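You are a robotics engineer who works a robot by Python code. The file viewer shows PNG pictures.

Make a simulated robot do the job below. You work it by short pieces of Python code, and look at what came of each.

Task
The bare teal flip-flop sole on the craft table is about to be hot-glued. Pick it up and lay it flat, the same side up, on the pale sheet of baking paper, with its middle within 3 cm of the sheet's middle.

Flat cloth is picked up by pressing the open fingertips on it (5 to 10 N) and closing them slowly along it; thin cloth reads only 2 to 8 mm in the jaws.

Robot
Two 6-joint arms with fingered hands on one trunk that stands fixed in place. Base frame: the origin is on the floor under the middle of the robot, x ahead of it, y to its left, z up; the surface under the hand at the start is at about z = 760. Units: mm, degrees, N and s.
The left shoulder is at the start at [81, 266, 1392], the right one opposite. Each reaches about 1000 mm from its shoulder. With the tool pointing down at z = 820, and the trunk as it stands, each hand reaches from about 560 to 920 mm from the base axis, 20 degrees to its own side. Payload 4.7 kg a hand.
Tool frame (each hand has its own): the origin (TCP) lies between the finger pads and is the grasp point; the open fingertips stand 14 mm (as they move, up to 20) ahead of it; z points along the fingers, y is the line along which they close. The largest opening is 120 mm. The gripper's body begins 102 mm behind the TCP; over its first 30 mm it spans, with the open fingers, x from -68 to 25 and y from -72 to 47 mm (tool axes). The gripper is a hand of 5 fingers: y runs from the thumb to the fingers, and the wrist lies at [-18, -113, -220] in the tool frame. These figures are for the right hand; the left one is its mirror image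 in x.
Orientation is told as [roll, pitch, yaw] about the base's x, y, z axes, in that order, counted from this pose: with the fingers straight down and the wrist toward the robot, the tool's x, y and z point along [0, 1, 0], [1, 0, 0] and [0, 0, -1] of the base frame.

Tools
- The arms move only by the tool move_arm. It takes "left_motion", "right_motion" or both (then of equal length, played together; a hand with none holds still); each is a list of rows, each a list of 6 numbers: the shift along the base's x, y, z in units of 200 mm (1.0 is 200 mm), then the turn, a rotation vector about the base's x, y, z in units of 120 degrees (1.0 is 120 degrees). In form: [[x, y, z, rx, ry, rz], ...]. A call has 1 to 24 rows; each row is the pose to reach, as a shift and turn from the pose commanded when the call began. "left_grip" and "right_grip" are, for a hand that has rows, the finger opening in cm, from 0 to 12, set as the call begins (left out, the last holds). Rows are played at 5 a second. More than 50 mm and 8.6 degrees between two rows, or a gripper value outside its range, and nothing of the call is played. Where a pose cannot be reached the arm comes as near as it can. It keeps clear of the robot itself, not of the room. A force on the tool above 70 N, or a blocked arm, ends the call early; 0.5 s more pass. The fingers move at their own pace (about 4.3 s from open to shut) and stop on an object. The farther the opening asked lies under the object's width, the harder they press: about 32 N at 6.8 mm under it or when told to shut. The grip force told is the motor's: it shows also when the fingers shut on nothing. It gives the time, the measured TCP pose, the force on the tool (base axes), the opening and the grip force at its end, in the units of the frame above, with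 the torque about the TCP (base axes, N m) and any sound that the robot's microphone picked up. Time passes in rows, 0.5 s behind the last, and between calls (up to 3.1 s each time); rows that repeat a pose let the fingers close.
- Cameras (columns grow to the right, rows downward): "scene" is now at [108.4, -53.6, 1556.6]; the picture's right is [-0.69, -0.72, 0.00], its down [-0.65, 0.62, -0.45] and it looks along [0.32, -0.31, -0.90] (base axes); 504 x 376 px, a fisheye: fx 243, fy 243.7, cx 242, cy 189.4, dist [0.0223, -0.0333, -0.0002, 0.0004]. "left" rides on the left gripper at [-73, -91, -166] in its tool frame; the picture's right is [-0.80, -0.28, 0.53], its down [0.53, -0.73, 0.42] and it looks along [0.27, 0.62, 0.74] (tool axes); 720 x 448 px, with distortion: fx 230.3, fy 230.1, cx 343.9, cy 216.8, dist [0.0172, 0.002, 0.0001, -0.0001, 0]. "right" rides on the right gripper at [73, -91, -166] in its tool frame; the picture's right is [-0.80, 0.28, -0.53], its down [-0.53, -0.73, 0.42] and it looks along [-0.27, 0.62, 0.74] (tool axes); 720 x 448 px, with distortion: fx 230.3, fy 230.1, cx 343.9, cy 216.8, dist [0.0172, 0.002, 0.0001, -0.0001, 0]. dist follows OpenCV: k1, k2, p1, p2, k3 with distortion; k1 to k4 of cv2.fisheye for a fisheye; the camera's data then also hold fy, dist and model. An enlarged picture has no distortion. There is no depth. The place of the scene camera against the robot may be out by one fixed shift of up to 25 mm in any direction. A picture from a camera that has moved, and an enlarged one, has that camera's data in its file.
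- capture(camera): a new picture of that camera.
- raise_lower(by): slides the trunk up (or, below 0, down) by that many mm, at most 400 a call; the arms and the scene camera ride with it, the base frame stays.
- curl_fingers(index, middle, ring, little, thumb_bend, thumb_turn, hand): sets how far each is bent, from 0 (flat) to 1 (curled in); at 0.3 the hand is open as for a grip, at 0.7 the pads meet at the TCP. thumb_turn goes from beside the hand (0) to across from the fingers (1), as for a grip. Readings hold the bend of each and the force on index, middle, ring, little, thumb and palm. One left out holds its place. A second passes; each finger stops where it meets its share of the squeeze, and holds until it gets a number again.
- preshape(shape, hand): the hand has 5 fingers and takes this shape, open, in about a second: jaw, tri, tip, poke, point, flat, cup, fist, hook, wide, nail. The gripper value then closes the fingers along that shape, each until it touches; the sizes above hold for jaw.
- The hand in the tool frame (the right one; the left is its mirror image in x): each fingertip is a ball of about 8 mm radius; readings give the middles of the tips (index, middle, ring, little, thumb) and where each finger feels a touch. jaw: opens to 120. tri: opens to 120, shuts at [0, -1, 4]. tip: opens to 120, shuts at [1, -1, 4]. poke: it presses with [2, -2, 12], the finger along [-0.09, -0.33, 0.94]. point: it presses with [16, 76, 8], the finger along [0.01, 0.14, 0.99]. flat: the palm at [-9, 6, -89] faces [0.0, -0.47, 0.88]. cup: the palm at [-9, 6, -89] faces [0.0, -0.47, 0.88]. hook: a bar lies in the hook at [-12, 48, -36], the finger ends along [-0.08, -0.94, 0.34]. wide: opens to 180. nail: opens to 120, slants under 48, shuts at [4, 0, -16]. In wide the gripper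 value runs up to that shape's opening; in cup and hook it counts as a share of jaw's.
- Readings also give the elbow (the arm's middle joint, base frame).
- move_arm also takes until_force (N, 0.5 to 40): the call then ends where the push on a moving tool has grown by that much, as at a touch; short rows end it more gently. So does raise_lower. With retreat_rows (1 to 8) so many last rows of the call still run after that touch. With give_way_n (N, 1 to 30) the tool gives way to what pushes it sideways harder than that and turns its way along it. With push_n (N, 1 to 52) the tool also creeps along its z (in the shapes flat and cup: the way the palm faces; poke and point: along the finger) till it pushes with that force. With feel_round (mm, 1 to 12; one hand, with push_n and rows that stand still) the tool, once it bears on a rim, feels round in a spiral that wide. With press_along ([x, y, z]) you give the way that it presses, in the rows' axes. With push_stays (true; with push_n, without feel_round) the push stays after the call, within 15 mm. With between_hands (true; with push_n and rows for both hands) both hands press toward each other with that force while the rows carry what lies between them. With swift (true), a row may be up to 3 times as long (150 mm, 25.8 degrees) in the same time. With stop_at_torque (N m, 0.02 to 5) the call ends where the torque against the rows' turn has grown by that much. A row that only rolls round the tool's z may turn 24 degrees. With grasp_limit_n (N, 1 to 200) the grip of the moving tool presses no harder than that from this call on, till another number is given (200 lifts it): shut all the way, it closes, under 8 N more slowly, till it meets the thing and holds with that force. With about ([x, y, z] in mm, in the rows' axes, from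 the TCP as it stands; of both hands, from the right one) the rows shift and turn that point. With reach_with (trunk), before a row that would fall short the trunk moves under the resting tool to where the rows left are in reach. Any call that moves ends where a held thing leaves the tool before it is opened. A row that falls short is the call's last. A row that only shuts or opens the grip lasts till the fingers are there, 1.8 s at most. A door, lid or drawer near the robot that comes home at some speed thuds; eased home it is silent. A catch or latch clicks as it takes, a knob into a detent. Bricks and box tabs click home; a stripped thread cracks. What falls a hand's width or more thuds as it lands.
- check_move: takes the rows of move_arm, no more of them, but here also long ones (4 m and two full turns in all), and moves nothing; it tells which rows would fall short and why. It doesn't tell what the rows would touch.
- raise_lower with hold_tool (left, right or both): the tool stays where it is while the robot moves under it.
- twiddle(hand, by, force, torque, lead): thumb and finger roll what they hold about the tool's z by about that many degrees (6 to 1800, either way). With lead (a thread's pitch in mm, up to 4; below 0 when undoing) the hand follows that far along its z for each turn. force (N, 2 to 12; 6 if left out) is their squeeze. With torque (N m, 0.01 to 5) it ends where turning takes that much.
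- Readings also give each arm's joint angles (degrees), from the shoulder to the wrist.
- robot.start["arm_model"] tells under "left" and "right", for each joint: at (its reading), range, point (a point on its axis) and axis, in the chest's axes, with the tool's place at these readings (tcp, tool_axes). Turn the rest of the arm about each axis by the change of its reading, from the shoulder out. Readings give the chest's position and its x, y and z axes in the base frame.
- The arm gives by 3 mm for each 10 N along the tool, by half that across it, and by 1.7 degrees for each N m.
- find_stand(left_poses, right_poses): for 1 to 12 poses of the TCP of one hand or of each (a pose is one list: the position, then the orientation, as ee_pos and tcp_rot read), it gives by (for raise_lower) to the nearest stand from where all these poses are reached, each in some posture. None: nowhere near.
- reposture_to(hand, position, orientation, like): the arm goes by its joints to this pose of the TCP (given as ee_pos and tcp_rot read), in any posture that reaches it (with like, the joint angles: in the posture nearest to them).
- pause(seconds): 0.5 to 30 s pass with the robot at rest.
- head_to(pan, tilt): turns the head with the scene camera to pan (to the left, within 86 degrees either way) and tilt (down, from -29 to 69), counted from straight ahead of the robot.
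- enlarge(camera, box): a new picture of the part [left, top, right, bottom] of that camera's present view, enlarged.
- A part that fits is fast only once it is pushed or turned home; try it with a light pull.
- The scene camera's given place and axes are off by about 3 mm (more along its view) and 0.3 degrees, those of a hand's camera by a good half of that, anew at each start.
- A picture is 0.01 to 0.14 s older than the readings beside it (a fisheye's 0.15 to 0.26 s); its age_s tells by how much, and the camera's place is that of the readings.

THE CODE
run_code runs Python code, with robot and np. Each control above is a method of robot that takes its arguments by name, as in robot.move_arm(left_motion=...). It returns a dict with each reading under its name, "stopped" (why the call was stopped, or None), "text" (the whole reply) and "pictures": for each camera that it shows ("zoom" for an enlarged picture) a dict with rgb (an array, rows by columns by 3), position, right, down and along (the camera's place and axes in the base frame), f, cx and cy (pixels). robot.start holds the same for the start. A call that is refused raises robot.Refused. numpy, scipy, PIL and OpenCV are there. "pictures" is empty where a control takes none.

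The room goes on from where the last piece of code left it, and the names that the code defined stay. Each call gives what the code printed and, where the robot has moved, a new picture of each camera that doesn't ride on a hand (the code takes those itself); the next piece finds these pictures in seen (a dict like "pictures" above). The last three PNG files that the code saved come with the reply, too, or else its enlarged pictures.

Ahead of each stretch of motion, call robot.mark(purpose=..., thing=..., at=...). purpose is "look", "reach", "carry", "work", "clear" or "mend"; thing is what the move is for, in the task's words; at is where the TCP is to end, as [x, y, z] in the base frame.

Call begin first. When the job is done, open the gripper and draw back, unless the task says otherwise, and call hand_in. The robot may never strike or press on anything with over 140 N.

Request:
begin()

```text
The code runs in /workdir/runs/start0.
t: 0.0
left_ee_pos: [728.8, 265.7, 975.3]
left_tcp_rot: [0.0, 0.2, 0.1]
left_ft_force: [-1.0, -0.4, 0.3]
left_wrist_torque: [0.02, -0.03, 0.0]
left_width: 119.7
left_finger_force: 0.1
left_shape: jaw
left_bend: [0.3, 0.3, 0.3, 0.3, 0.3, 0.97]
left_finger forces: [0.0, 0.0, 0.0, 0.0, 0.0, 0.0]
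left_fingertips: [[-6.8, 68.0, 3.7], [13.1, 67.8, 5.2], [32.7, 69.0, 1.0], [49.7, 67.2, -22.8], [0.4, -69.0, 3.0]]
left_joint angles: [30.5, 12.0, 0.0, 94.1, 8.5, -86.3, 9.3]
left_elbow: [324.8, 331.5, 1049.0]
right_ee_pos: [400.2, -605.4, 1026.0]
right_tcp_rot: [0.1, 0.0, -0.1]
right_ft_force: [0.1, 1.1, 0.5]
right_wrist_torque: [0.0, -0.03, -0.03]
right_width: 119.8
right_finger_force: 0.1
right_shape: jaw
right_bend: [0.3, 0.3, 0.3, 0.3, 0.3, 0.97]
right_finger forces: [0.1, 0.0, 0.0, 0.0, 0.0, 0.0]
right_fingertips: [[7.6, 68.0, 4.6], [-12.7, 67.8, 5.0], [-33.1, 68.9, 0.4], [-50.7, 66.9, -21.6], [-0.1, -69.5, 3.0]]
right_joint angles: [-42.7, 102.2, 0.0, 118.7, 32.5, -18.5, 66.6]
right_elbow: [53.5, -686.7, 1473.2]
trunk travel left (down, up): [-866.0, 74.0]
chest position: [4.2, -1.8, 1388.9]
chest axes: [[1.0, 0.0002, -0.0031], [-0.0002, 1.0, 0.0017], [0.0031, -0.0017, 1.0]]
head pan, tilt: [-43.6, 63.4]
at 0 s; pictures: scene
```

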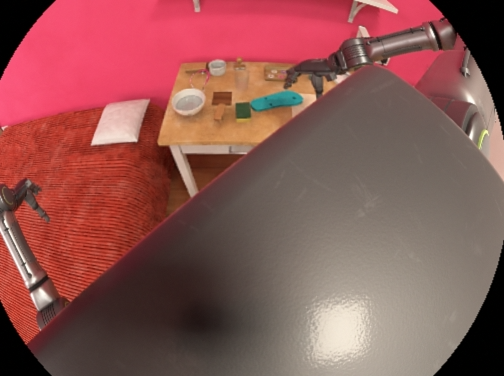

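```python
from PIL import Image
print(robot.start.keys())
p=robot.start['pictures']['scene']
print({k:v for k,v in p.items() if k!='rgb'})
z=robot.enlarge(camera='scene',box=[160,30,360,180])
z1=z['pictures']['zoom']
print({k:v for k,v in z1.items() if k!='rgb'}, z1['rgb'].shape)
Image.fromarray(z1['rgb']).save('z1.png')
r=robot.capture(camera='right')
r0=r['pictures']['right']
print({k:v for k,v in r0.items() if k!='rgb'})
Image.fromarray(r0['rgb']).resize((1440,896),Image.LANCZOS).save('r0.png')
```

```text
dict_keys(['stopped', 'text', 't', 'left_ee_pos', 'left_tcp_rot', 'left_ft_force', 'left_wrist_torque', 'left_width', 'left_finger_force', 'left_shape', 'left_bend', 'left_finger forces', 'left_fingertips', 'left_joint angles', 'left_elbow', 'right_ee_pos', 'right_tcp_rot', 'right_ft_force', 'right_wrist_torque', 'right_width', 'right_finger_force', 'right_shape', 'right_bend', 'right_finger forces', 'right_fingertips', 'right_joint angles', 'right_elbow', 'trunk travel left (down, up)', 'chest position', 'chest axes', 'head pan, tilt', 'pictures', 'arm_model'])
{'position': array([ 108.4,  -53.6, 1556.6]), 'right': array([-0.6893, -0.7245,  0.0009]), 'down': array([-0.649 ,  0.6169, -0.4453]), 'along': array([ 0.322 , -0.3075, -0.8954]), 'f': 243.0, 'cx': 242.0, 'cy': 189.4, 'fy': 243.7, 'dist': array([ 0.0223, -0.0333, -0.0002,  0.0004]), 'model': 'fisheye', 'age_s': 0.225}
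{'position': array([ 108.4,  -53.6, 1556.6]), 'right': array([-0.6893, -0.7245,  0.0009]), 'down': array([-0.649 ,  0.6169, -0.4453]), 'along': array([ 0.322 , -0.3075, -0.8954]), 'f': 482.0, 'cx': 199.3, 'cy': 466.2, 'age_s': 0.225} (504, 504, 3)
{'position': array([ 309.8, -534.1, 1189.5]), 'right': array([ 0.2797, -0.8049,  0.5233]), 'down': array([-0.7332, -0.531 , -0.4247]), 'along': array([ 0.6197, -0.265 , -0.7388]), 'f': 230.3, 'cx': 343.9, 'cy': 216.8, 'fy': 230.1, 'dist': array([ 0.0172,  0.002 ,  0.0001, -0.0001,  0.    ]), 'model': 'radial', 'age_s': 0.034}
at 0 s; pictures: z1.png, r0.png
```

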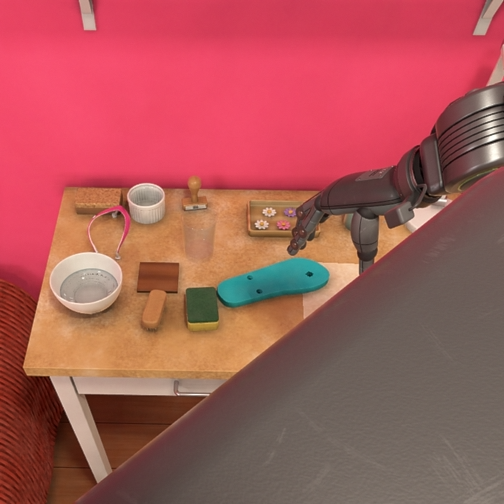

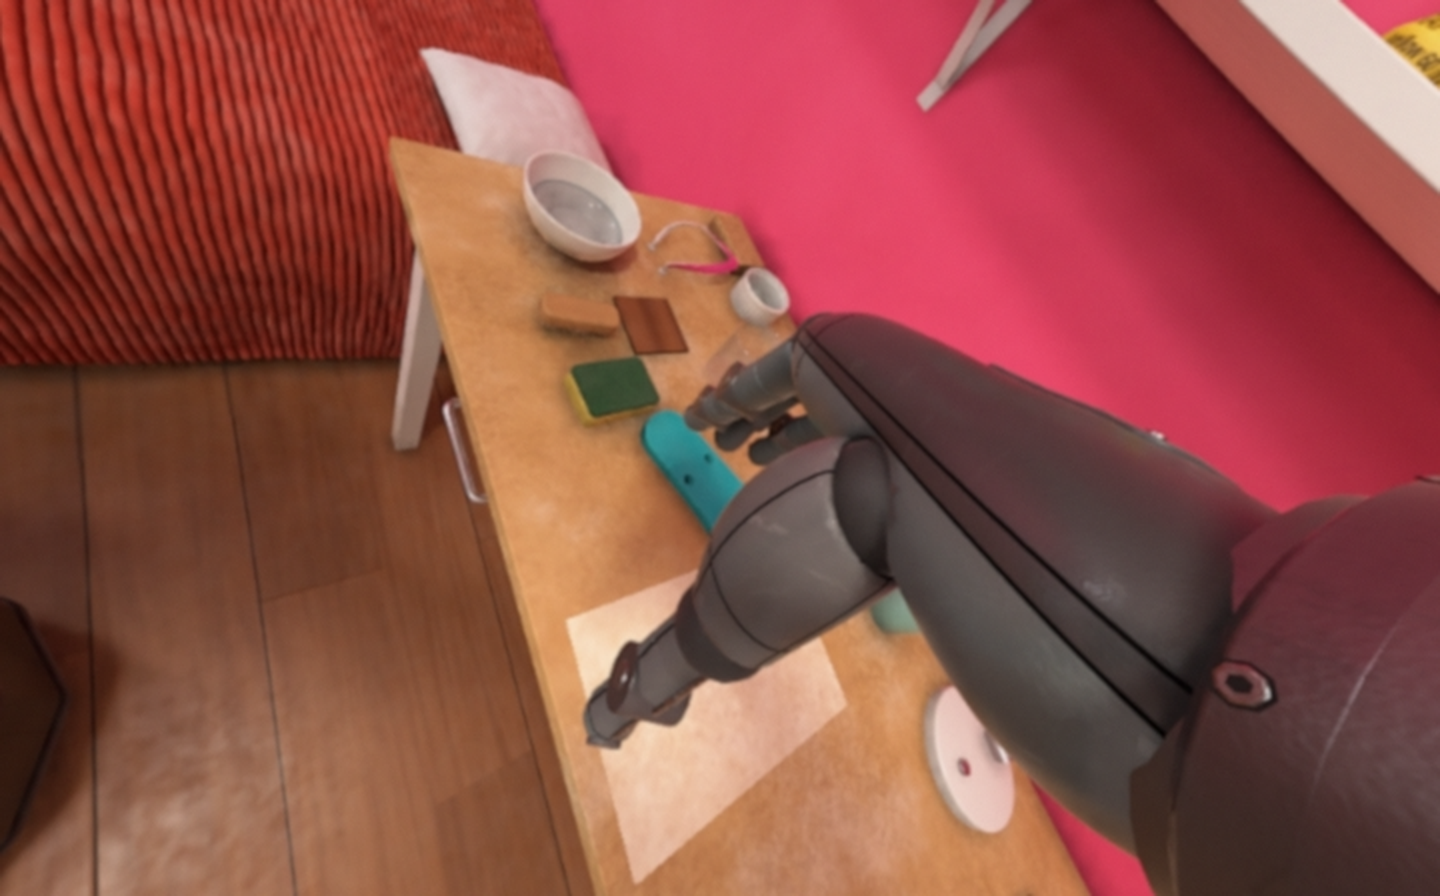

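```python
import cv2
def ray(p,u,v):
    f=p['f'];fy=p.get('fy',f)
    K=np.array([[f,0,p['cx']],[0,fy,p['cy']],[0,0,1.]])
    pt=np.array([[[u,v]]],float)
    m=p.get('model')
    if m=='fisheye': n=cv2.fisheye.undistortPoints(pt,K,np.array(p['dist']))[0,0]
    elif m is not None and 'dist' in p: n=cv2.undistortPoints(pt,K,np.array(p['dist']))[0,0]
    else: n=np.array([(u-p['cx'])/f,(v-p['cy'])/fy])
    d=n[0]*np.array(p['right'])+n[1]*np.array(p['down'])+np.array(p['along'])
    return np.array(p['position'],float),d/np.linalg.norm(d)
def onz(p,u,v,z):
    o,d=ray(p,u,v); return o+d*(z-o[2])/d[2]
def tri(*rs):
    A=np.zeros((3,3));b=np.zeros(3)
    for o,d in rs:
        M=np.eye(3)-np.outer(d,d);A+=M;b+=M@o
    x=np.linalg.solve(A,b)
    return x,[float(np.linalg.norm(np.cross(x-o,d))) for o,d in rs]
def proj(p,X):
    X=np.atleast_2d(np.array(X,float))-p['position']
    c=np.stack([X@p['right'],X@p['down'],X@p['along']],1)
    f=p['f'];fy=p.get('fy',f)
    K=np.array([[f,0,p['cx']],[0,fy,p['cy']],[0,0,1.]])
    m=p.get('model')
    if m=='fisheye': return cv2.fisheye.projectPoints(c[None],np.zeros(3),np.zeros(3),K,np.array(p['dist']))[0][0]
    d=np.array(p['dist']) if m else np.zeros(5)
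    return cv2.projectPoints(c,np.zeros(3),np.zeros(3),K,d)[0][:,0]
def zoom(cam,box,name,s=2):
    q=robot.enlarge(camera=cam,box=box)['pictures']['zoom']
    im=Image.fromarray(q['rgb']); im.resize((im.width*s,im.height*s),Image.LANCZOS).save(name)
    print(name,q['rgb'].shape,{k:v for k,v in q.items() if k!='rgb'})
    return q
z2=zoom('scene',[240,70,320,140],'z2.png')
z3=zoom('right',[270,170,400,290],'z3.png')
z4=zoom('right',[265,270,445,448],'z4.png')
```

```text
z2.png (504, 504, 3) {'position': array([ 108.4,  -53.6, 1556.6]), 'right': array([-0.6893, -0.7245,  0.0009]), 'down': array([-0.649 ,  0.6169, -0.4453]), 'along': array([ 0.322 , -0.3075, -0.8954]), 'f': 1360.6, 'cx': 11.6, 'cy': 767.2, 'age_s': 0.225}
z3.png (450, 720, 3) {'position': array([ 309.8, -534.1, 1189.5]), 'right': array([ 0.2797, -0.8049,  0.5233]), 'down': array([-0.7332, -0.531 , -0.4247]), 'along': array([ 0.6197, -0.265 , -0.7388]), 'f': 863.6, 'cx': 393.2, 'cy': 175.5, 'age_s': 0.034}
z4.png (450, 720, 3) {'position': array([ 309.8, -534.1, 1189.5]), 'right': array([ 0.2797, -0.8049,  0.5233]), 'down': array([-0.7332, -0.531 , -0.4247]), 'along': array([ 0.6197, -0.265 , -0.7388]), 'f': 595.1, 'cx': 331.5, 'cy': -137.1, 'age_s': 0.034}
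at 0 s; pictures: z2.png, z3.png, z4.png
```

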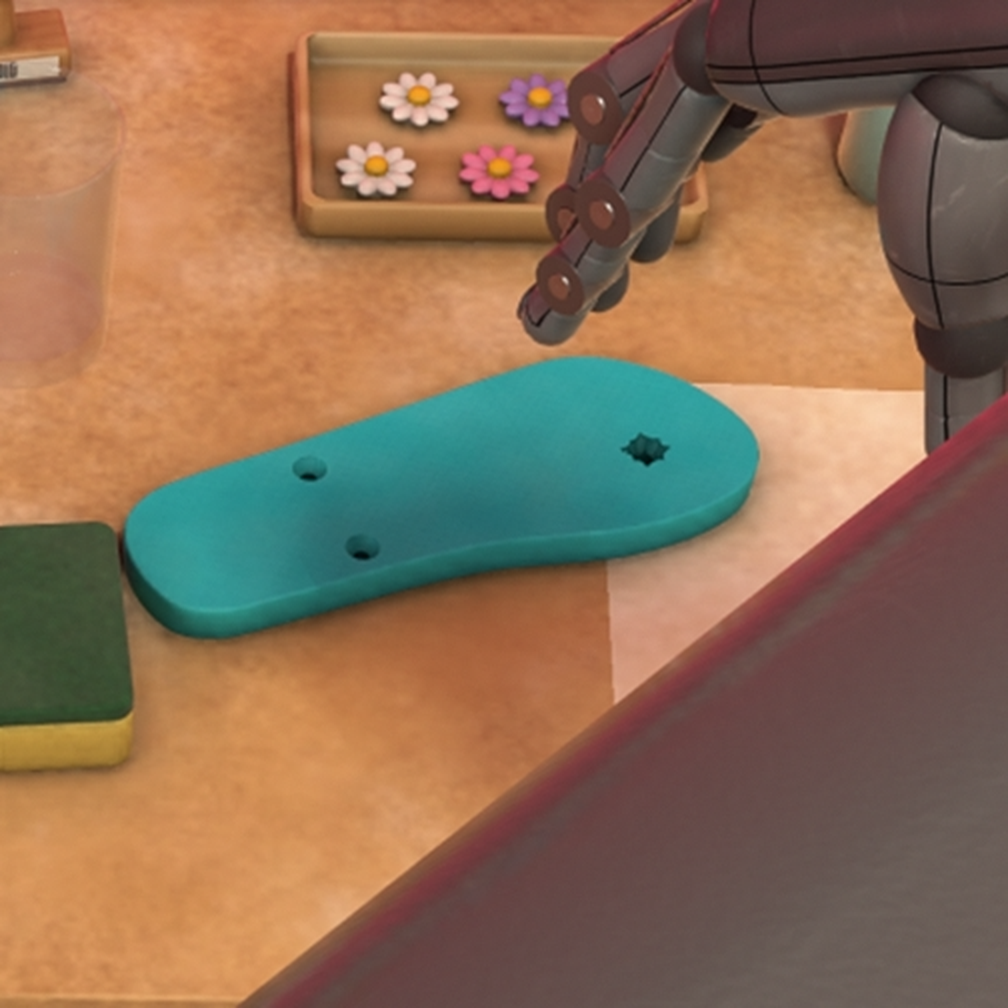

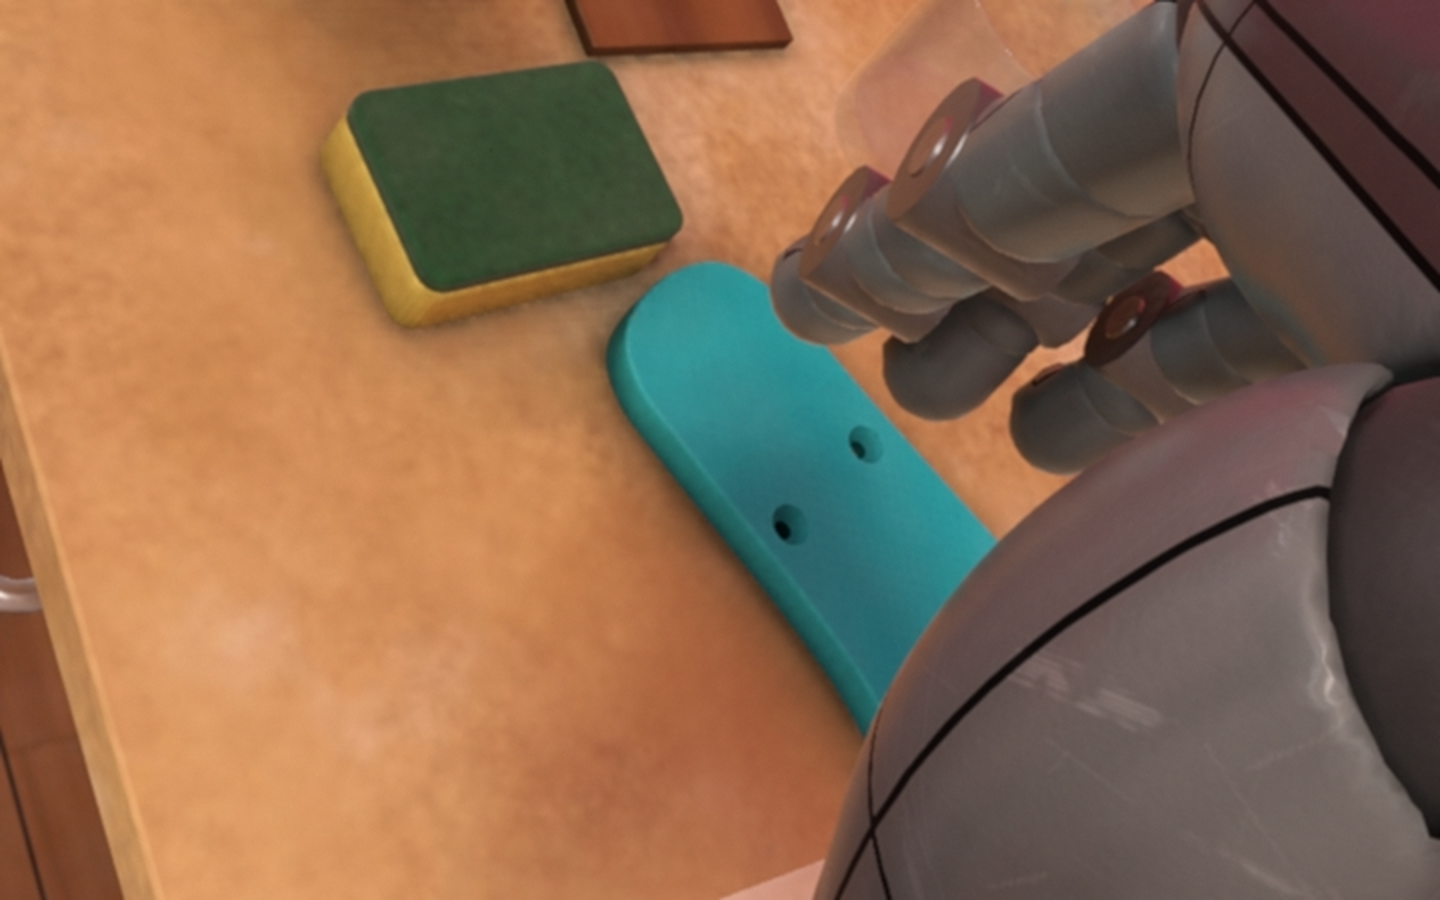

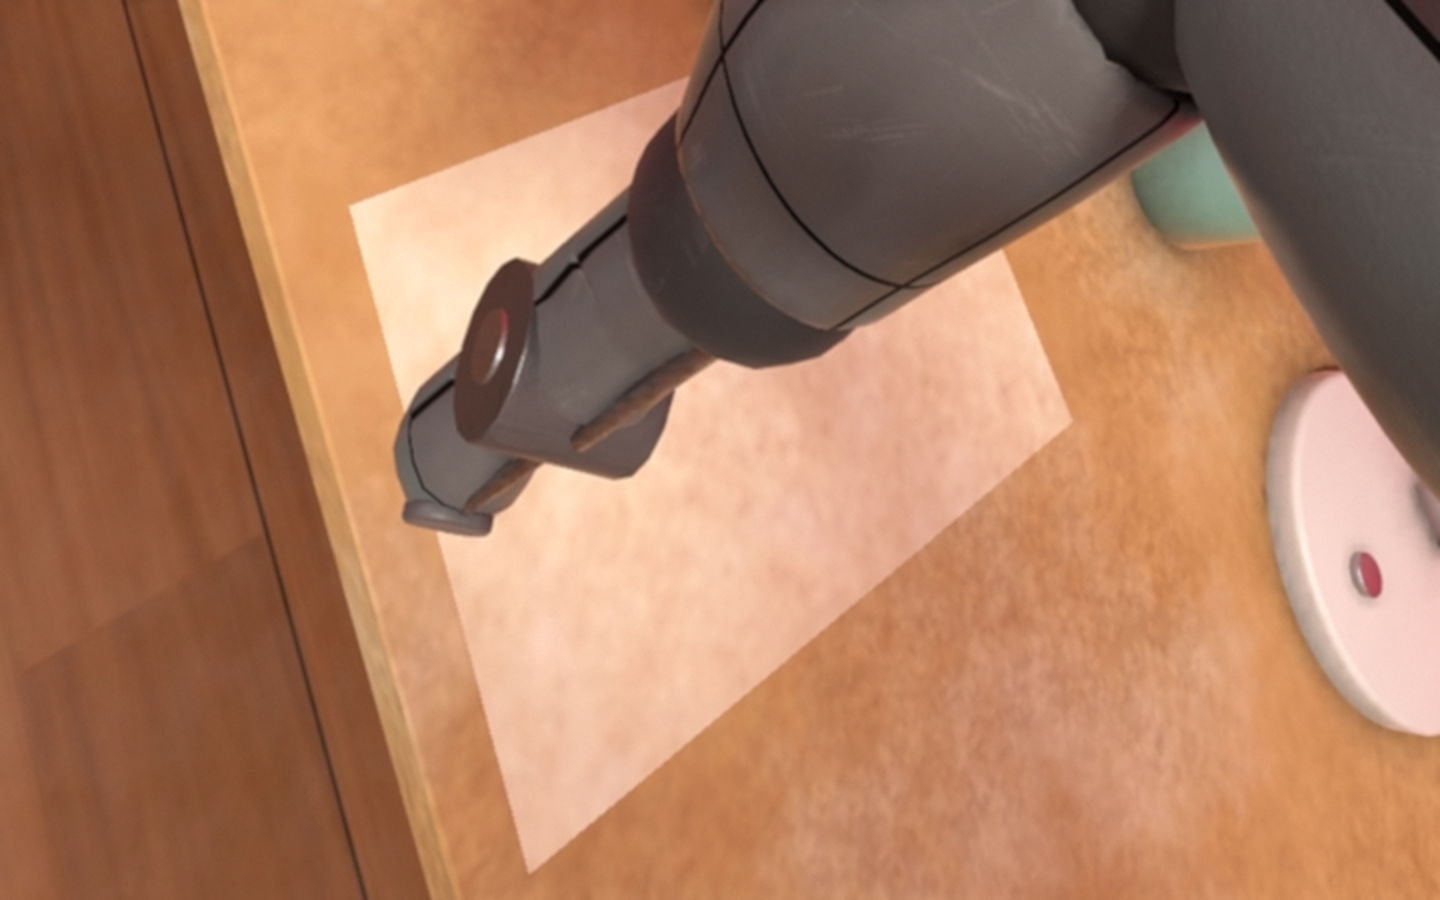

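```python
np.set_printoptions(precision=1,suppress=True)
h=lambda a:( (a[0]+.5)/2-.5,(a[1]+.5)/2-.5)
for a,b in [((310,468),(866,443)),((363,547),(790,524))]:
    print(tri(ray(z2,*h(a)),ray(z3,*h(b))), onz(z2,*h(a),775),onz(z3,*h(b),775))
C=[onz(z4,*h(a),760) for a in [(349,206),(529,875),(1072,421),(1004,250),(686,77)]]
print(np.array(C)); print('mid',(C[0]+C[2])/2, np.linalg.norm(C[0]-C[1]),np.linalg.norm(C[2]-C[1]))
print('sheet scene',np.array([onz(z2,*h(a),760) for a in [(697,384),(922,391),(607,565),(614,703)]]))
out=[(125,535),(135,505),(175,483),(300,438),(420,400),(540,362),(590,357),(660,371),(720,400),(755,440),(755,470),(720,503),(650,524),(560,534),(480,540),(400,560),(300,590),(220,609),(175,604),(140,575)]
O=np.array([onz(z2,*h(a),775) for a in out]);print(O)
out3=[(628,335),(660,285),(715,263),(765,285),(830,350),(910,445),(995,540),(630,370),(680,445),(760,540),(830,625),(885,700)]
O3=np.array([onz(z3,*h(a),775) for a in out3]);print(O3)
# top-down views
def topdown(p,z,x0=100,x1=900,y0=-1100,y1=-100,s=1):
    xs=np.arange(x1,x0,-1/s);ys=np.arange(y1,y0,-1/s)
    X,Y=np.meshgrid(xs,ys,indexing='ij')
    P=np.stack([X.ravel(),Y.ravel(),np.full(X.size,z)],1)
    uv=proj(p,P).reshape(X.shape+(2,)).astype(np.float32)
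    im=cv2.remap(p['rgb'],uv[...,0],uv[...,1],cv2.INTER_CUBIC)
    for x in range(int(np.ceil(x0/100))*100,x1,100):
        cv2.line(im,(0,int((x1-x)*s)),(im.shape[1],int((x1-x)*s)),(255,255,255),1);cv2.putText(im,str(x),(0,int((x1-x)*s)),0,.5,(255,255,0))
    for y in range(int(np.ceil(y0/100))*100,y1,100):
        cv2.line(im,(int((y1-y)*s),0),(int((y1-y)*s),im.shape[0]),(255,255,255),1);cv2.putText(im,str(y),(int((y1-y)*s),15),0,.5,(255,255,0))
    return im
Image.fromarray(topdown(z1,765)).save('t1.png')
Image.fromarray(topdown(r0,765)).save('t2.png')
print(robot.start['arm_model']['right'])
```

```text
(array([ 638.8, -715.8,  789.1]), [5.250400617815286, 5.250400617815123]) [ 654.9 -732.   775. ] [ 643.5 -719.6  775. ]
(array([ 594.1, -698.4,  792.3]), [4.826856928706419, 4.826856928706644]) [ 610.9 -716.1  775. ] [ 600.4 -703.8  775. ]
[[ 412.3 -643.2  760. ]
 [ 267.3 -778.2  760. ]
 [ 462.9 -987.1  760. ]
 [ 518.5 -937.6  760. ]
 [ 515.5 -753.7  760. ]]
mid [ 437.6 -815.1  760. ] 198.16085036306404 286.16410353926784
sheet scene [[ 588.4 -896.2  760. ]
 [ 521.7 -960.6  760. ]
 [ 547.1 -792.   760. ]
 [ 497.6 -739.2  760. ]]
[[ 679.7 -653.   775. ]
 [ 688.5 -667.2  775. ]
 [ 686.1 -687.2  775. ]
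 [ 669.2 -741.2  775. ]
 [ 650.7 -792.   775. ]
 [ 631.8 -843.6  775. ]
 [ 619.6 -860.6  775. ]
 [ 594.6 -875.2  775. ]
 [ 567.  -880.1  775. ]
 [ 542.7 -872.8  775. ]
 [ 532.  -859.8  775. ]
 [ 529.9 -835.7  775. ]
 [ 541.6 -807.   775. ]
 [ 562.4 -777.2  775. ]
 [ 581.9 -752.1  775. ]
 [ 596.2 -721.5  775. ]
 [ 612.1 -681.8  775. ]
 [ 626.5 -652.2  775. ]
 [ 640.4 -641.4  775. ]
 [ 660.5 -642.3  775. ]]
[[ 628.  -632.5  775. ]
 [ 651.6 -635.1  775. ]
 [ 672.  -648.7  775. ]
 [ 676.1 -667.3  775. ]
 [ 668.3 -696.7  775. ]
 [ 653.  -735.   775. ]
 [ 638.9 -775.1  775. ]
 [ 617.2 -637.6  775. ]
 [ 603.5 -661.4  775. ]
 [ 589.5 -696.3  775. ]
 [ 576.7 -727.1  775. ]
 [ 564.1 -752.   775. ]]
{'at': [-42.73, 102.19, 0.0, 118.7, 32.52, -18.47, 66.56], 'range': [[-66.0, 170.0], [-23.0, 147.0], [0.0, 0.0], [2.0, 144.0], [-164.0, 164.0], [-115.0, 115.0], [-172.0, 172.0]], 'point': [[65.7, -188.9, 0.9], [50.5, -262.7, 6.6], [42.9, -387.0, 36.7], [48.9, -683.5, 85.9], [129.0, -684.0, 11.7], [278.6, -619.9, -138.8], [312.0, -620.0, -182.6]], 'axis': [[-0.0009, -0.9548, 0.2971], [-0.7366, 0.2016, 0.6456], [0.0, 0.0, 0.0], [0.6737, 0.1343, 0.7267], [0.6748, 0.2892, -0.679], [0.7301, -0.3963, 0.5568], [0.6058, -0.0018, -0.7956]], 'slides': [False, False, False, False, False, False, False], 'tcp': [393.2, -602.5, -358.6], 'tool_axes': [[-0.0002, 1.0, -0.0024], [1.0, 0.0002, 0.005], [0.005, -0.0024, -1.0]]}
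at 0 s; pictures: t1.png, t2.png
```

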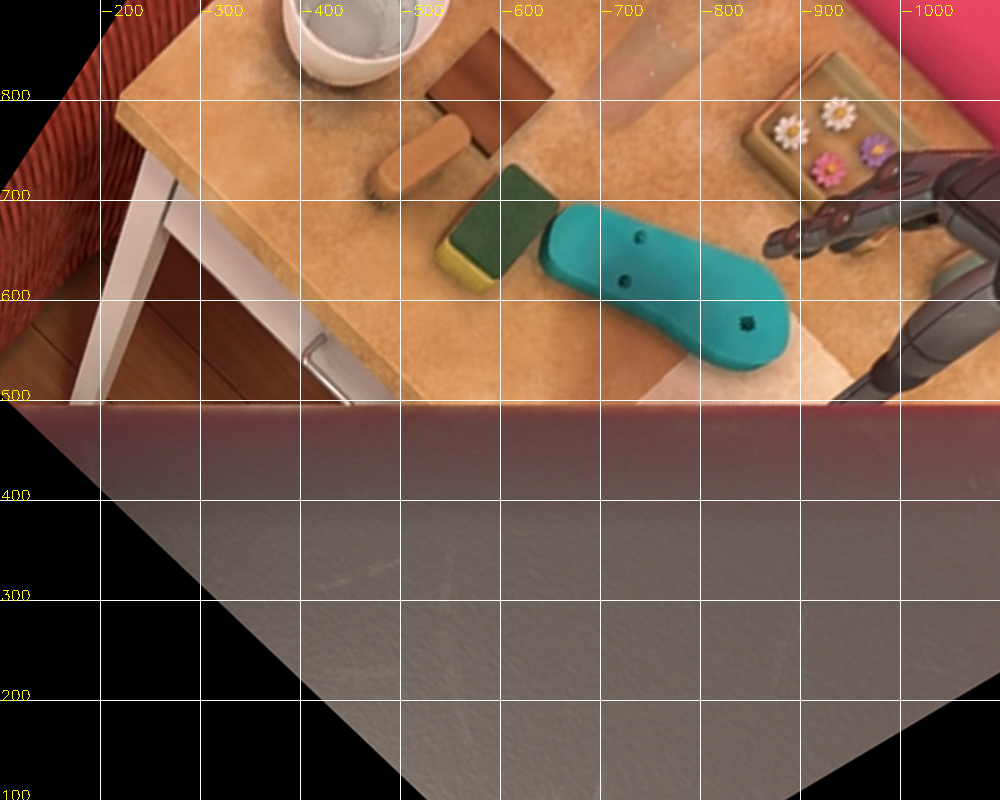

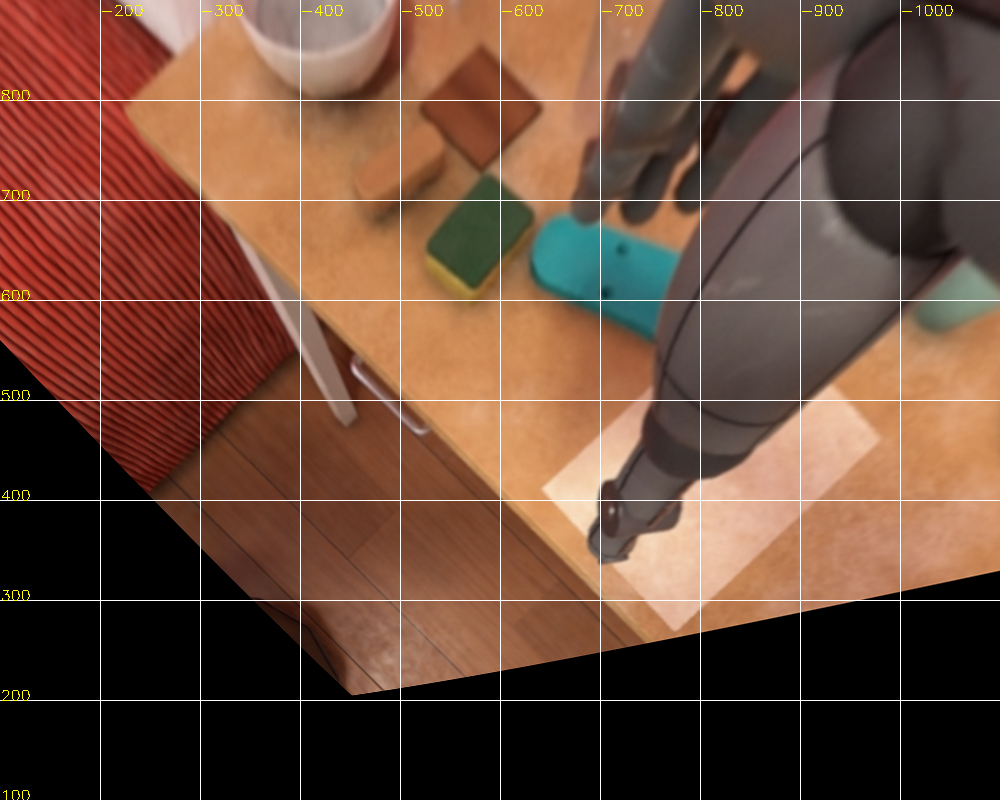

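```python
from scipy.spatial.transform import Rotation as Rot
R0=np.array([[0,1,0],[1,0,0],[0,0,-1.]]).T
def Rtool(rpy): return Rot.from_euler('xyz',rpy,degrees=True).as_matrix()@R0
s=robot.start
T=np.array(s['right_ee_pos'])+np.array(s['right_fingertips'])@Rtool(s['right_tcp_rot']).T
print(T, (proj(z2,T)+.5)*2-.5)
z5=zoom('scene',[290,0,480,150],'z5.png')
z6=zoom('right',[400,200,720,448],'z6.png')
for yaw in (20,30,43):
    print(yaw,robot.find_stand(right_poses=[[610,-745,775,0,0,-20],[438,-815,775,0,0,yaw]])['text'])
P0=np.array(s['right_ee_pos'])
def row(P,yaw,P0=P0,y0=0): return list((np.array(P)-P0)/200)+[0,0,(yaw-y0)/120]
for yaw in (20,30,43):
    print(robot.check_move(right_motion=[row([610,-745,880],-20),row([610,-745,775],-20),row([610,-745,830],-20),row([438,-815,830],yaw),row([438,-815,775],yaw)])['text'])
```

```text
[[ 468.2 -597.9 1021.4]
 [ 468.  -618.2 1021. ]
 [ 469.  -638.6 1025.5]
 [ 467.  -656.3 1047.5]
 [ 330.7 -605.4 1023. ]] [[544.3 353.6]
 [592.4 320.6]
 [640.1 270.6]
 [703.3 176.1]
 [954.9 599.9]]
z5.png (504, 504, 3) {'position': array([ 108.4,  -53.6, 1556.6]), 'right': array([-0.7, -0.7,  0. ]), 'down': array([-0.6,  0.6, -0.4]), 'along': array([ 0.3, -0.3, -0.9]), 'f': 254.6, 'cx': -42.2, 'cy': 545.9, 'age_s': 0.225}
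z6.png (450, 720, 3) {'position': array([ 309.8, -534.1, 1189.5]), 'right': array([ 0.3, -0.8,  0.5]), 'down': array([-0.7, -0.5, -0.4]), 'along': array([ 0.6, -0.3, -0.7]), 'f': 425.2, 'cx': 47.5, 'cy': 31.0, 'age_s': 0.034}
20 by: -400.0
30 by: -400.0
43 by: -400.0
right hand would fall short: row 5 (row 5: the arm is stretched; short by 18.0 mm and 0.0 degrees; the last pose is in reach with the trunk moved by -150.0 mm; with reach_with the robot looks for a place from which the rows are in reach)
right fingertips at the last pose, as now bent (base frame): [[496.0, -785.0, 774.0], [503.0, -804.0, 773.0], [511.0, -822.0, 778.0], [515.0, -840.0, 800.0], [370.0, -838.0, 775.0]]
right hand would fall short: row 5 (row 5: the arm is stretched; short by 55.0 mm and 0.0 degrees; the last pose is in reach with the trunk moved by -100.0 mm; with reach_with the robot looks for a place from which the rows are in reach)
right fingertips at the last pose, as now bent (base frame): [[490.0, -775.0, 774.0], [500.0, -792.0, 773.0], [511.0, -809.0, 778.0], [518.0, -825.0, 800.0], [375.0, -849.0, 775.0]]
right hand would fall short: row 4, 5 (row 4: the arm is stretched; short by 40.0 mm and 14.0 degrees; the last pose is in reach with the trunk moved by -150.0 mm; with reach_with the robot looks for a place from which the rows are in reach)
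right fingertips at the last pose, as now bent (base frame): [[480.0, -763.0, 774.0], [493.0, -778.0, 773.0], [508.0, -792.0, 778.0], [518.0, -806.0, 800.0], [384.0, -862.0, 775.0]]
at 0 s; pictures: scene, z5.png, z6.png
```

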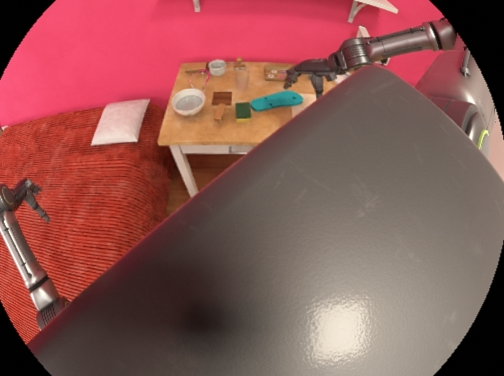

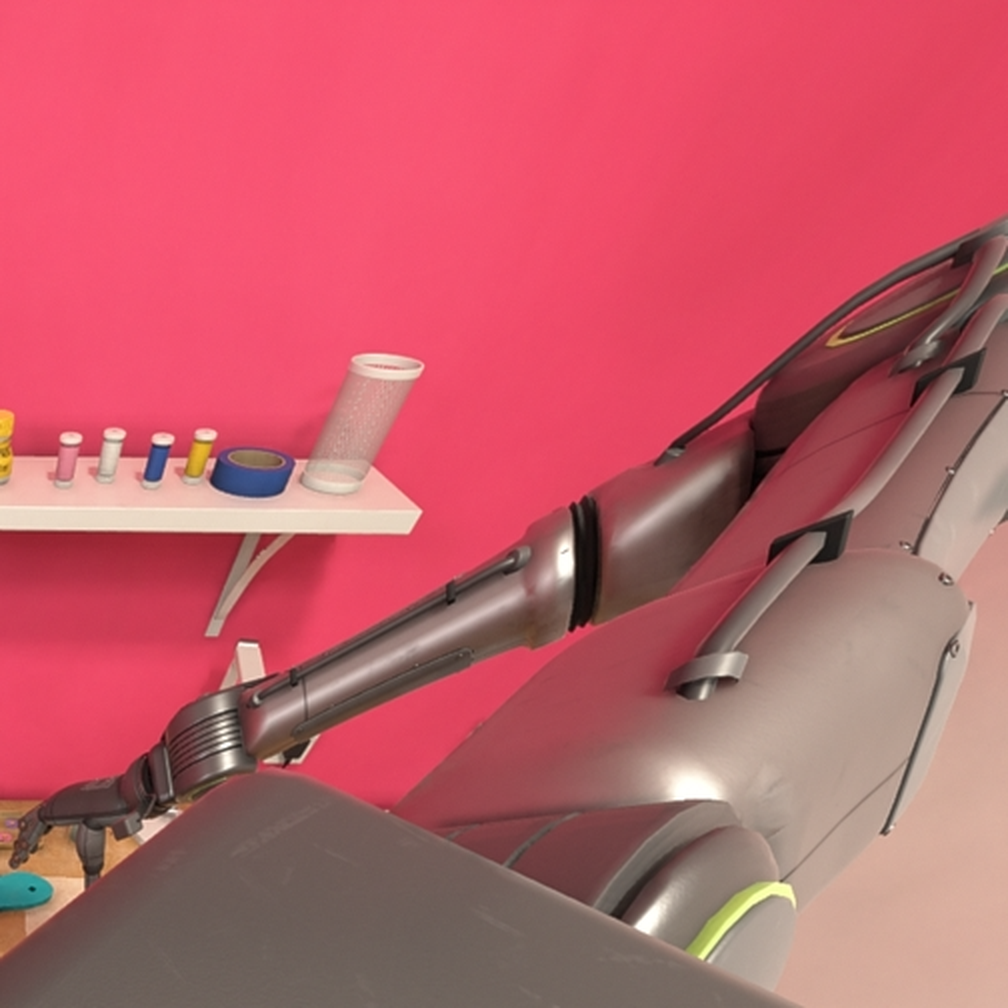

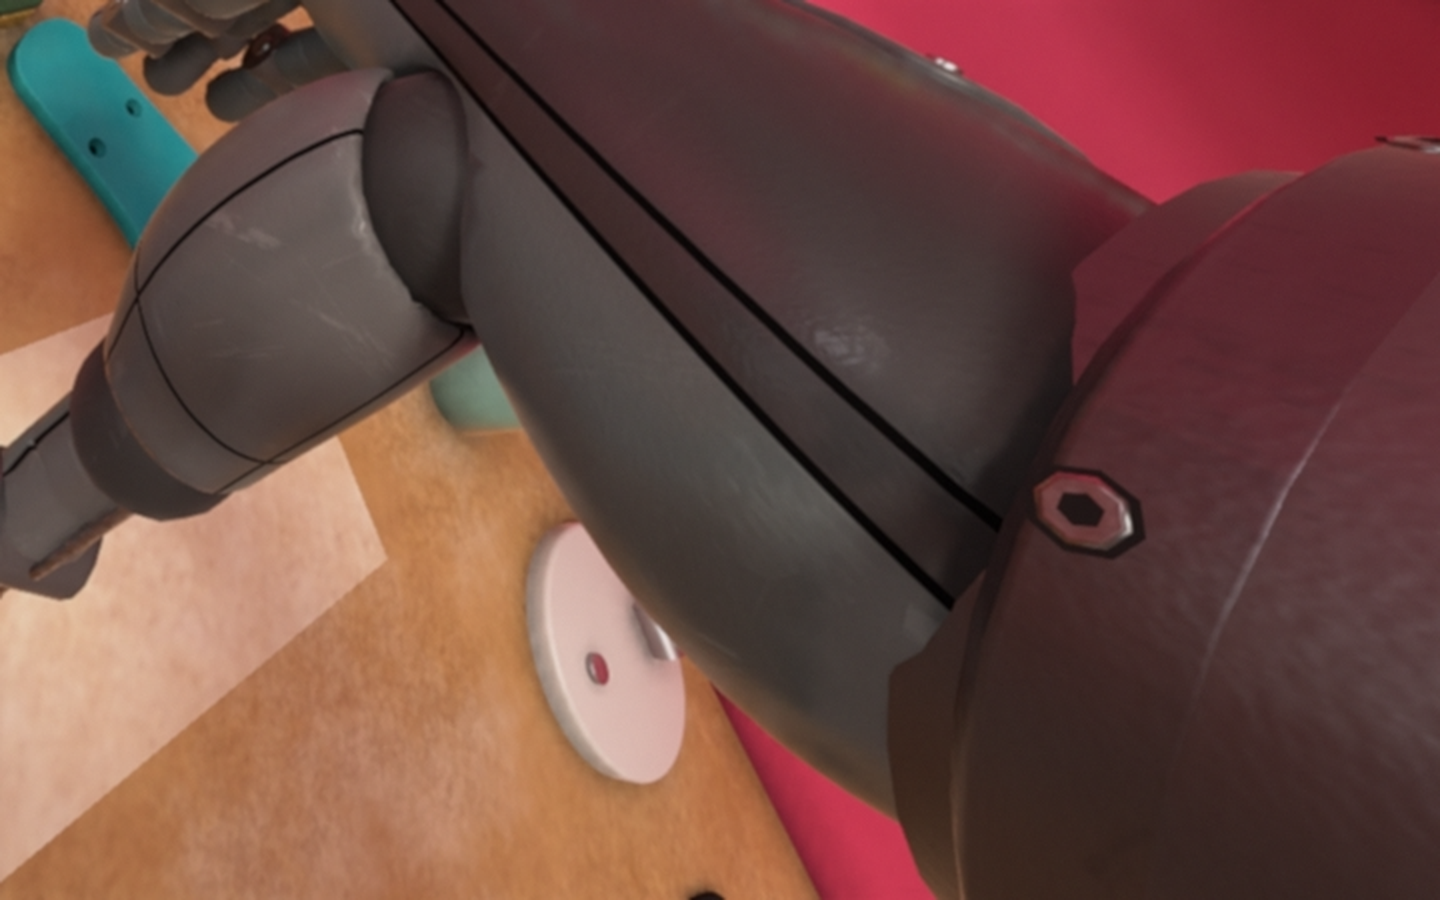

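```python
from scipy.optimize import least_squares
am=robot.start['arm_model']['right']
def fk(q,chest=np.array(s['chest position']),CA=np.array(s['chest axes']).T):
    R=np.eye(3);t=np.zeros(3);pts=[]
    for i in range(7):
        a=np.array(am['axis'][i]);p=np.array(am['point'][i])
        pts.append(R@p+t)
        Ri=Rot.from_rotvec(a*np.radians(q[i]-am['at'][i])).as_matrix()
        t=R@(p-Ri@p)+t;R=R@Ri
    return CA@(R@am['tcp']+t)+chest, CA@R@np.array(am['tool_axes']).T, np.array(pts)@CA.T+chest
idx=[0,1,3,4,5,6]
def ik(P,R,q0,dz):
    ch=np.array(s['chest position'])+[0,0,dz]
    def full(x):
        q=np.zeros(7);q[idx]=x;return q
    def f(x):
        p,r,_=fk(full(x),ch);return np.r_[p-P,300*Rot.from_matrix(r@R.T).as_rotvec()]
    rg=np.array(am['range'])[idx]
    o=least_squares(f,np.clip(np.array(q0)[idx],rg[:,0]+.01,rg[:,1]-.01),bounds=(rg[:,0],rg[:,1]))
    q=full(o.x);return q,np.linalg.norm(o.fun),fk(q,ch)[2]
for dz in (0,-100,-150,-200):
    q=am['at'];print('dz',dz)
    W=[(P0+[0,0,dz],0),(np.array([610,-745,850]),-20),(np.array([610,-745,775]),-20),(np.array([610,-745,820]),-20),(np.array([438,-815,820]),43),(np.array([438,-815,775]),43)]
    for (a,ya),(b,yb) in zip(W[:-1],W[1:]):
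        for k in np.linspace(0,1,8)[1:]:
            q,e,pts=ik(a+(b-a)*k,Rtool([0,0,ya+(yb-ya)*k]),q,dz)
        print(b,yb,q,round(e,1),'elbow',pts[3],'wrist',pts[5])
print('lamp base',onz(z6,*h((605,650)),775))
z7=zoom('scene',[320,20,400,100],'z7.png')
l0=robot.capture(camera='left')['pictures']['left']
Image.fromarray(l0['rgb']).resize((1440,896),Image.LANCZOS).save('l0.png')
```

```text
dz 0
[ 610 -745  850] -20 [ 16.2  49.5   0.   55.2  49.5 -45.3  -1.9] 0.0 elbow [ 207.8 -583.9 1135.2] wrist [ 497.2 -723.  1070.3]
[ 610 -745  775] -20 [ 21.5  44.1   0.   36.9  55.2 -35.4 -16.9] 0.0 elbow [ 247.9 -551.5 1120.7] wrist [ 497.3 -723.   995.4]
[ 610 -745  820] -20 [ 17.7  47.3   0.   49.2  50.5 -41.7  -6.4] 0.0 elbow [ 219.9 -571.6 1126.7] wrist [ 497.3 -723.  1040.3]
[ 438 -815  820] 43 [  23.3   57.4    0.     9.7   96.8  -75.9 -115.4] 22.3 elbow [ 237.4 -614.  1198.8] wrist [ 357.3 -880.7 1051.1]
[ 438 -815  775] 43 [  21.6   54.7    0.     9.8   97.6  -71.3 -117.3] 39.1 elbow [ 233.3 -603.8 1178.5] wrist [ 350.6 -862.7 1015.6]
dz -100
[ 610 -745  850] -20 [ 14.1  57.6   0.   69.1  50.9 -55.2   8. ] 0.0 elbow [ 186.  -621.3 1077.8] wrist [ 497.2 -723.  1070.3]
[ 610 -745  775] -20 [ 15.3  51.5   0.   59.4  49.3 -48.1   1.2] 0.0 elbow [ 200.2 -593.8 1044.1] wrist [ 497.2 -723.   995.3]
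[ 610 -745  820] -20 [ 14.3  55.1   0.   65.7  49.9 -52.5   5.6] 0.0 elbow [ 190.4 -610.7 1063.2] wrist [ 497.2 -723.  1040.3]
[ 438 -815  820] 43 [  16.    64.8    0.    29.   101.6  -81.4 -100.1] 0.0 elbow [ 186.7 -646.2 1127.1] wrist [ 367.2 -905.5 1040.4]
[ 438 -815  775] 43 [  25.5   60.8    0.     9.7   95.6  -81.3 -112.9] 4.4 elbow [ 242.2 -625.2 1125.1] wrist [ 365.2 -900.6  997.3]
dz -150
[ 610 -745  850] -20 [ 14.2  61.8   0.   73.6  53.1 -59.2  11.3] 0.0 elbow [ 181.4 -637.4 1054.8] wrist [ 497.2 -723.  1070.3]
[ 610 -745  775] -20 [ 14.3  55.5   0.   66.3  50.1 -53.    6. ] 0.0 elbow [ 189.5 -612.5 1015.5] wrist [ 497.2 -723.   995.3]
[ 610 -745  820] -20 [ 14.   59.3   0.   71.   51.7 -56.8   9.4] 0.0 elbow [ 183.8 -627.9 1038.2] wrist [ 497.2 -723.  1040.3]
[ 438 -815  820] 43 [ 10.9  69.4   0.   39.7 106.3 -81.2 -92.4] 0.0 elbow [ 155.6 -662.6 1099.8] wrist [ 367.2 -905.5 1040.4]
[ 438 -815  775] 43 [ 15.3  65.2   0.   30.4 102.1 -81.3 -99.1] 0.0 elbow [ 182.5 -648.2 1078.9] wrist [ 367.2 -905.5  995.4]
dz -200
[ 610 -745  850] -20 [ 15.   66.1   0.   76.9  55.9 -62.7  13.8] 0.0 elbow [ 179.7 -651.1 1034.2] wrist [ 497.2 -723.  1070.3]
[ 610 -745  775] -20 [ 14.   59.7   0.   71.5  51.9 -57.2   9.8] 0.0 elbow [ 183.3 -629.6  990.9] wrist [ 497.2 -723.   995.3]
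[ 610 -745  820] -20 [ 14.4  63.5   0.   75.1  54.2 -60.6  12.4] 0.0 elbow [ 180.5 -643.2 1016.3] wrist [ 497.2 -723.  1040.3]
[ 438 -815  820] 43 [  8.   74.1   0.   46.1 110.4 -81.5 -87.3] 0.0 elbow [ 137.9 -674.8 1079.1] wrist [ 367.2 -905.5 1040.4]
[ 438 -815  775] 43 [ 10.5  69.9   0.   40.5 106.7 -81.2 -91.8] 0.0 elbow [ 153.4 -664.  1052.6] wrist [ 367.2 -905.5  995.4]
lamp base [  471.7 -1176.6   775. ]
z7.png (504, 504, 3) {'position': array([ 108.4,  -53.6, 1556.6]), 'right': array([-0.7, -0.7,  0. ]), 'down': array([-0.6,  0.6, -0.4]), 'along': array([ 0.3, -0.3, -0.9]), 'f': 782.7, 'cx': -265.5, 'cy': 814.9, 'age_s': 0.225}
at 0 s; pictures: z7.png, l0.png
```

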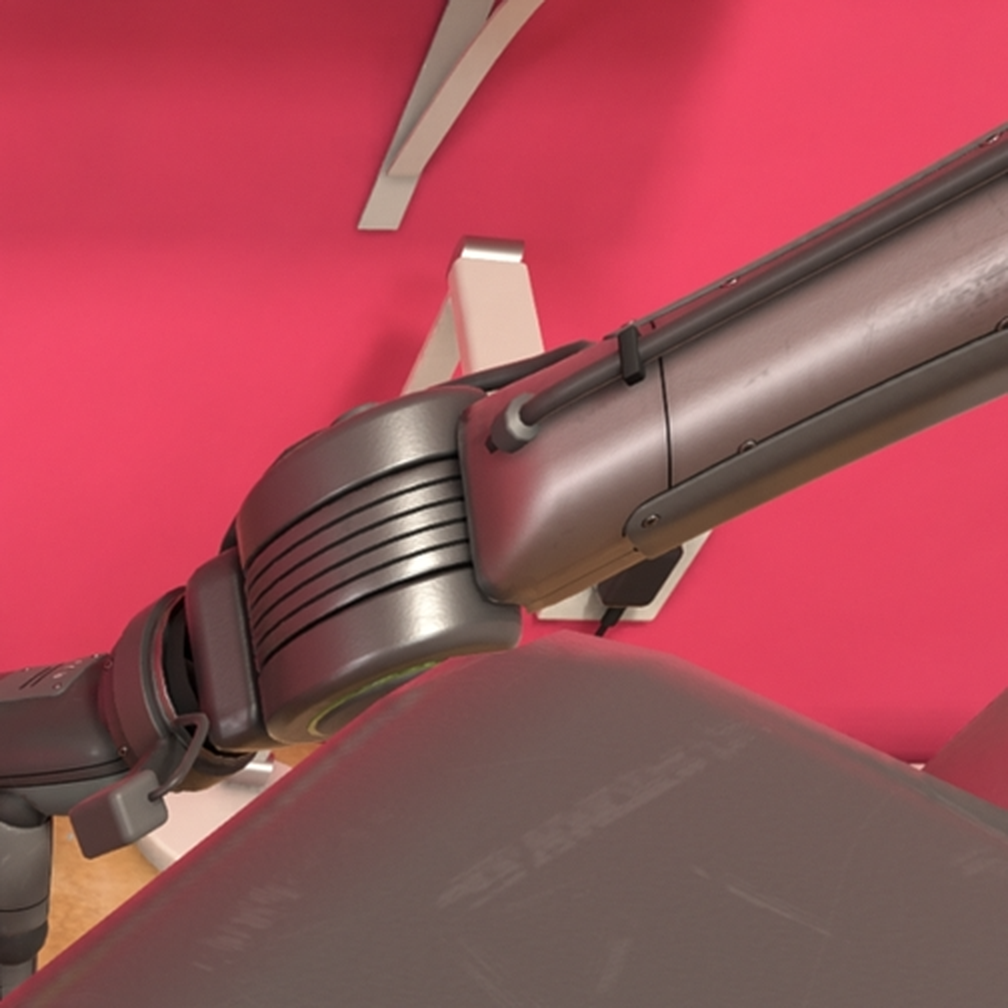

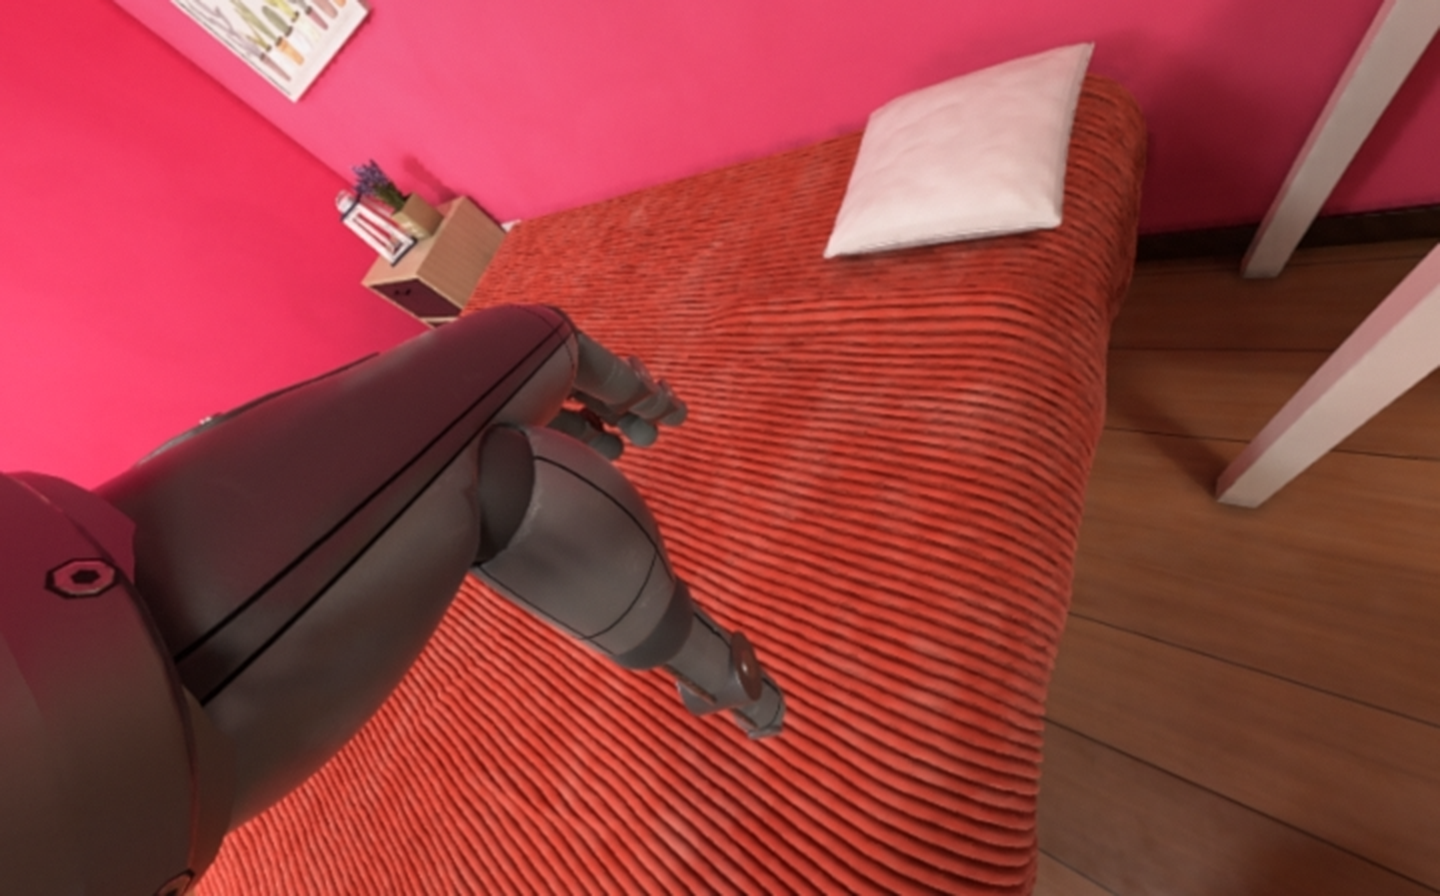

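```python
zs=[]
for a,b in [((92,143),(825,257)),((136,141),(1060,225)),((150,99),(1092,44))]:
    t=tri(ray(p,*a),ray(l0,*h(b)));print(t);zs.append(t[0][2])
assert max(zs)<720
robot.mark(purpose='reach',thing='teal flip-flop sole',at=[400,-605,876])
m=robot.raise_lower(by=-150)
print(m['text'])
r1=robot.capture(camera='right')['pictures']['right']
Image.fromarray(r1['rgb']).resize((1440,896),Image.LANCZOS).save('r1.png')
```

```text
(array([1332.5,   44.2,  530.6]), [6.816710479820546, 6.816710479820791])
(array([1075.3, -173.8,  566.1]), [4.372673543871989, 4.372673543872128])
(array([1339. , -416.3,  549.1]), [1.9090674544735375, 1.9090674544738115])
t: 2.5
left_ee_pos: [728.4, 264.8, 827.4]
left_tcp_rot: [0.1, 0.2, 0.1]
left_ft_force: [0.0, -0.5, -0.1]
left_wrist_torque: [0.0, 0.04, -0.05]
left_width: 119.7
left_finger_force: 0.0
left_shape: jaw
left_bend: [0.3, 0.3, 0.3, 0.3, 0.3, 0.97]
left_finger forces: [0.0, 0.0, 0.1, 0.1, 0.0, 0.0]
left_fingertips: [[-6.8, 68.0, 3.7], [13.1, 67.8, 5.2], [32.7, 69.0, 1.0], [49.7, 67.2, -22.8], [0.4, -69.0, 3.0]]
left_joint angles: [30.6, 11.9, 0.0, 94.0, 8.4, -86.4, 9.3]
left_elbow: [324.6, 332.6, 899.5]
right_ee_pos: [399.3, -606.7, 875.2]
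right_tcp_rot: [0.1, 0.0, -0.1]
right_ft_force: [0.4, 0.3, 0.5]
right_wrist_torque: [0.0, 0.0, 0.01]
right_width: 119.8
right_finger_force: 0.1
right_shape: jaw
right_bend: [0.3, 0.3, 0.3, 0.3, 0.3, 0.97]
right_finger forces: [0.0, 0.1, 0.0, 0.0, 0.1, 0.0]
right_fingertips: [[7.6, 68.0, 4.6], [-12.7, 67.8, 5.0], [-33.1, 68.9, 0.4], [-50.7, 66.9, -21.6], [-0.1, -69.5, 3.0]]
right_joint angles: [-42.7, 102.2, 0.0, 118.6, 33.1, -18.4, 66.0]
right_elbow: [55.0, -685.7, 1322.7]
trunk travel left (down, up): [-716.0, 224.0]
chest position: [3.2, -2.7, 1239.6]
chest axes: [[1.0, 0.0, -0.0027], [0.0, 1.0, 0.0019], [0.0027, -0.0019, 1.0]]
head pan, tilt: [-43.6, 63.4]
at 3 s; pictures: scene, r1.png
```

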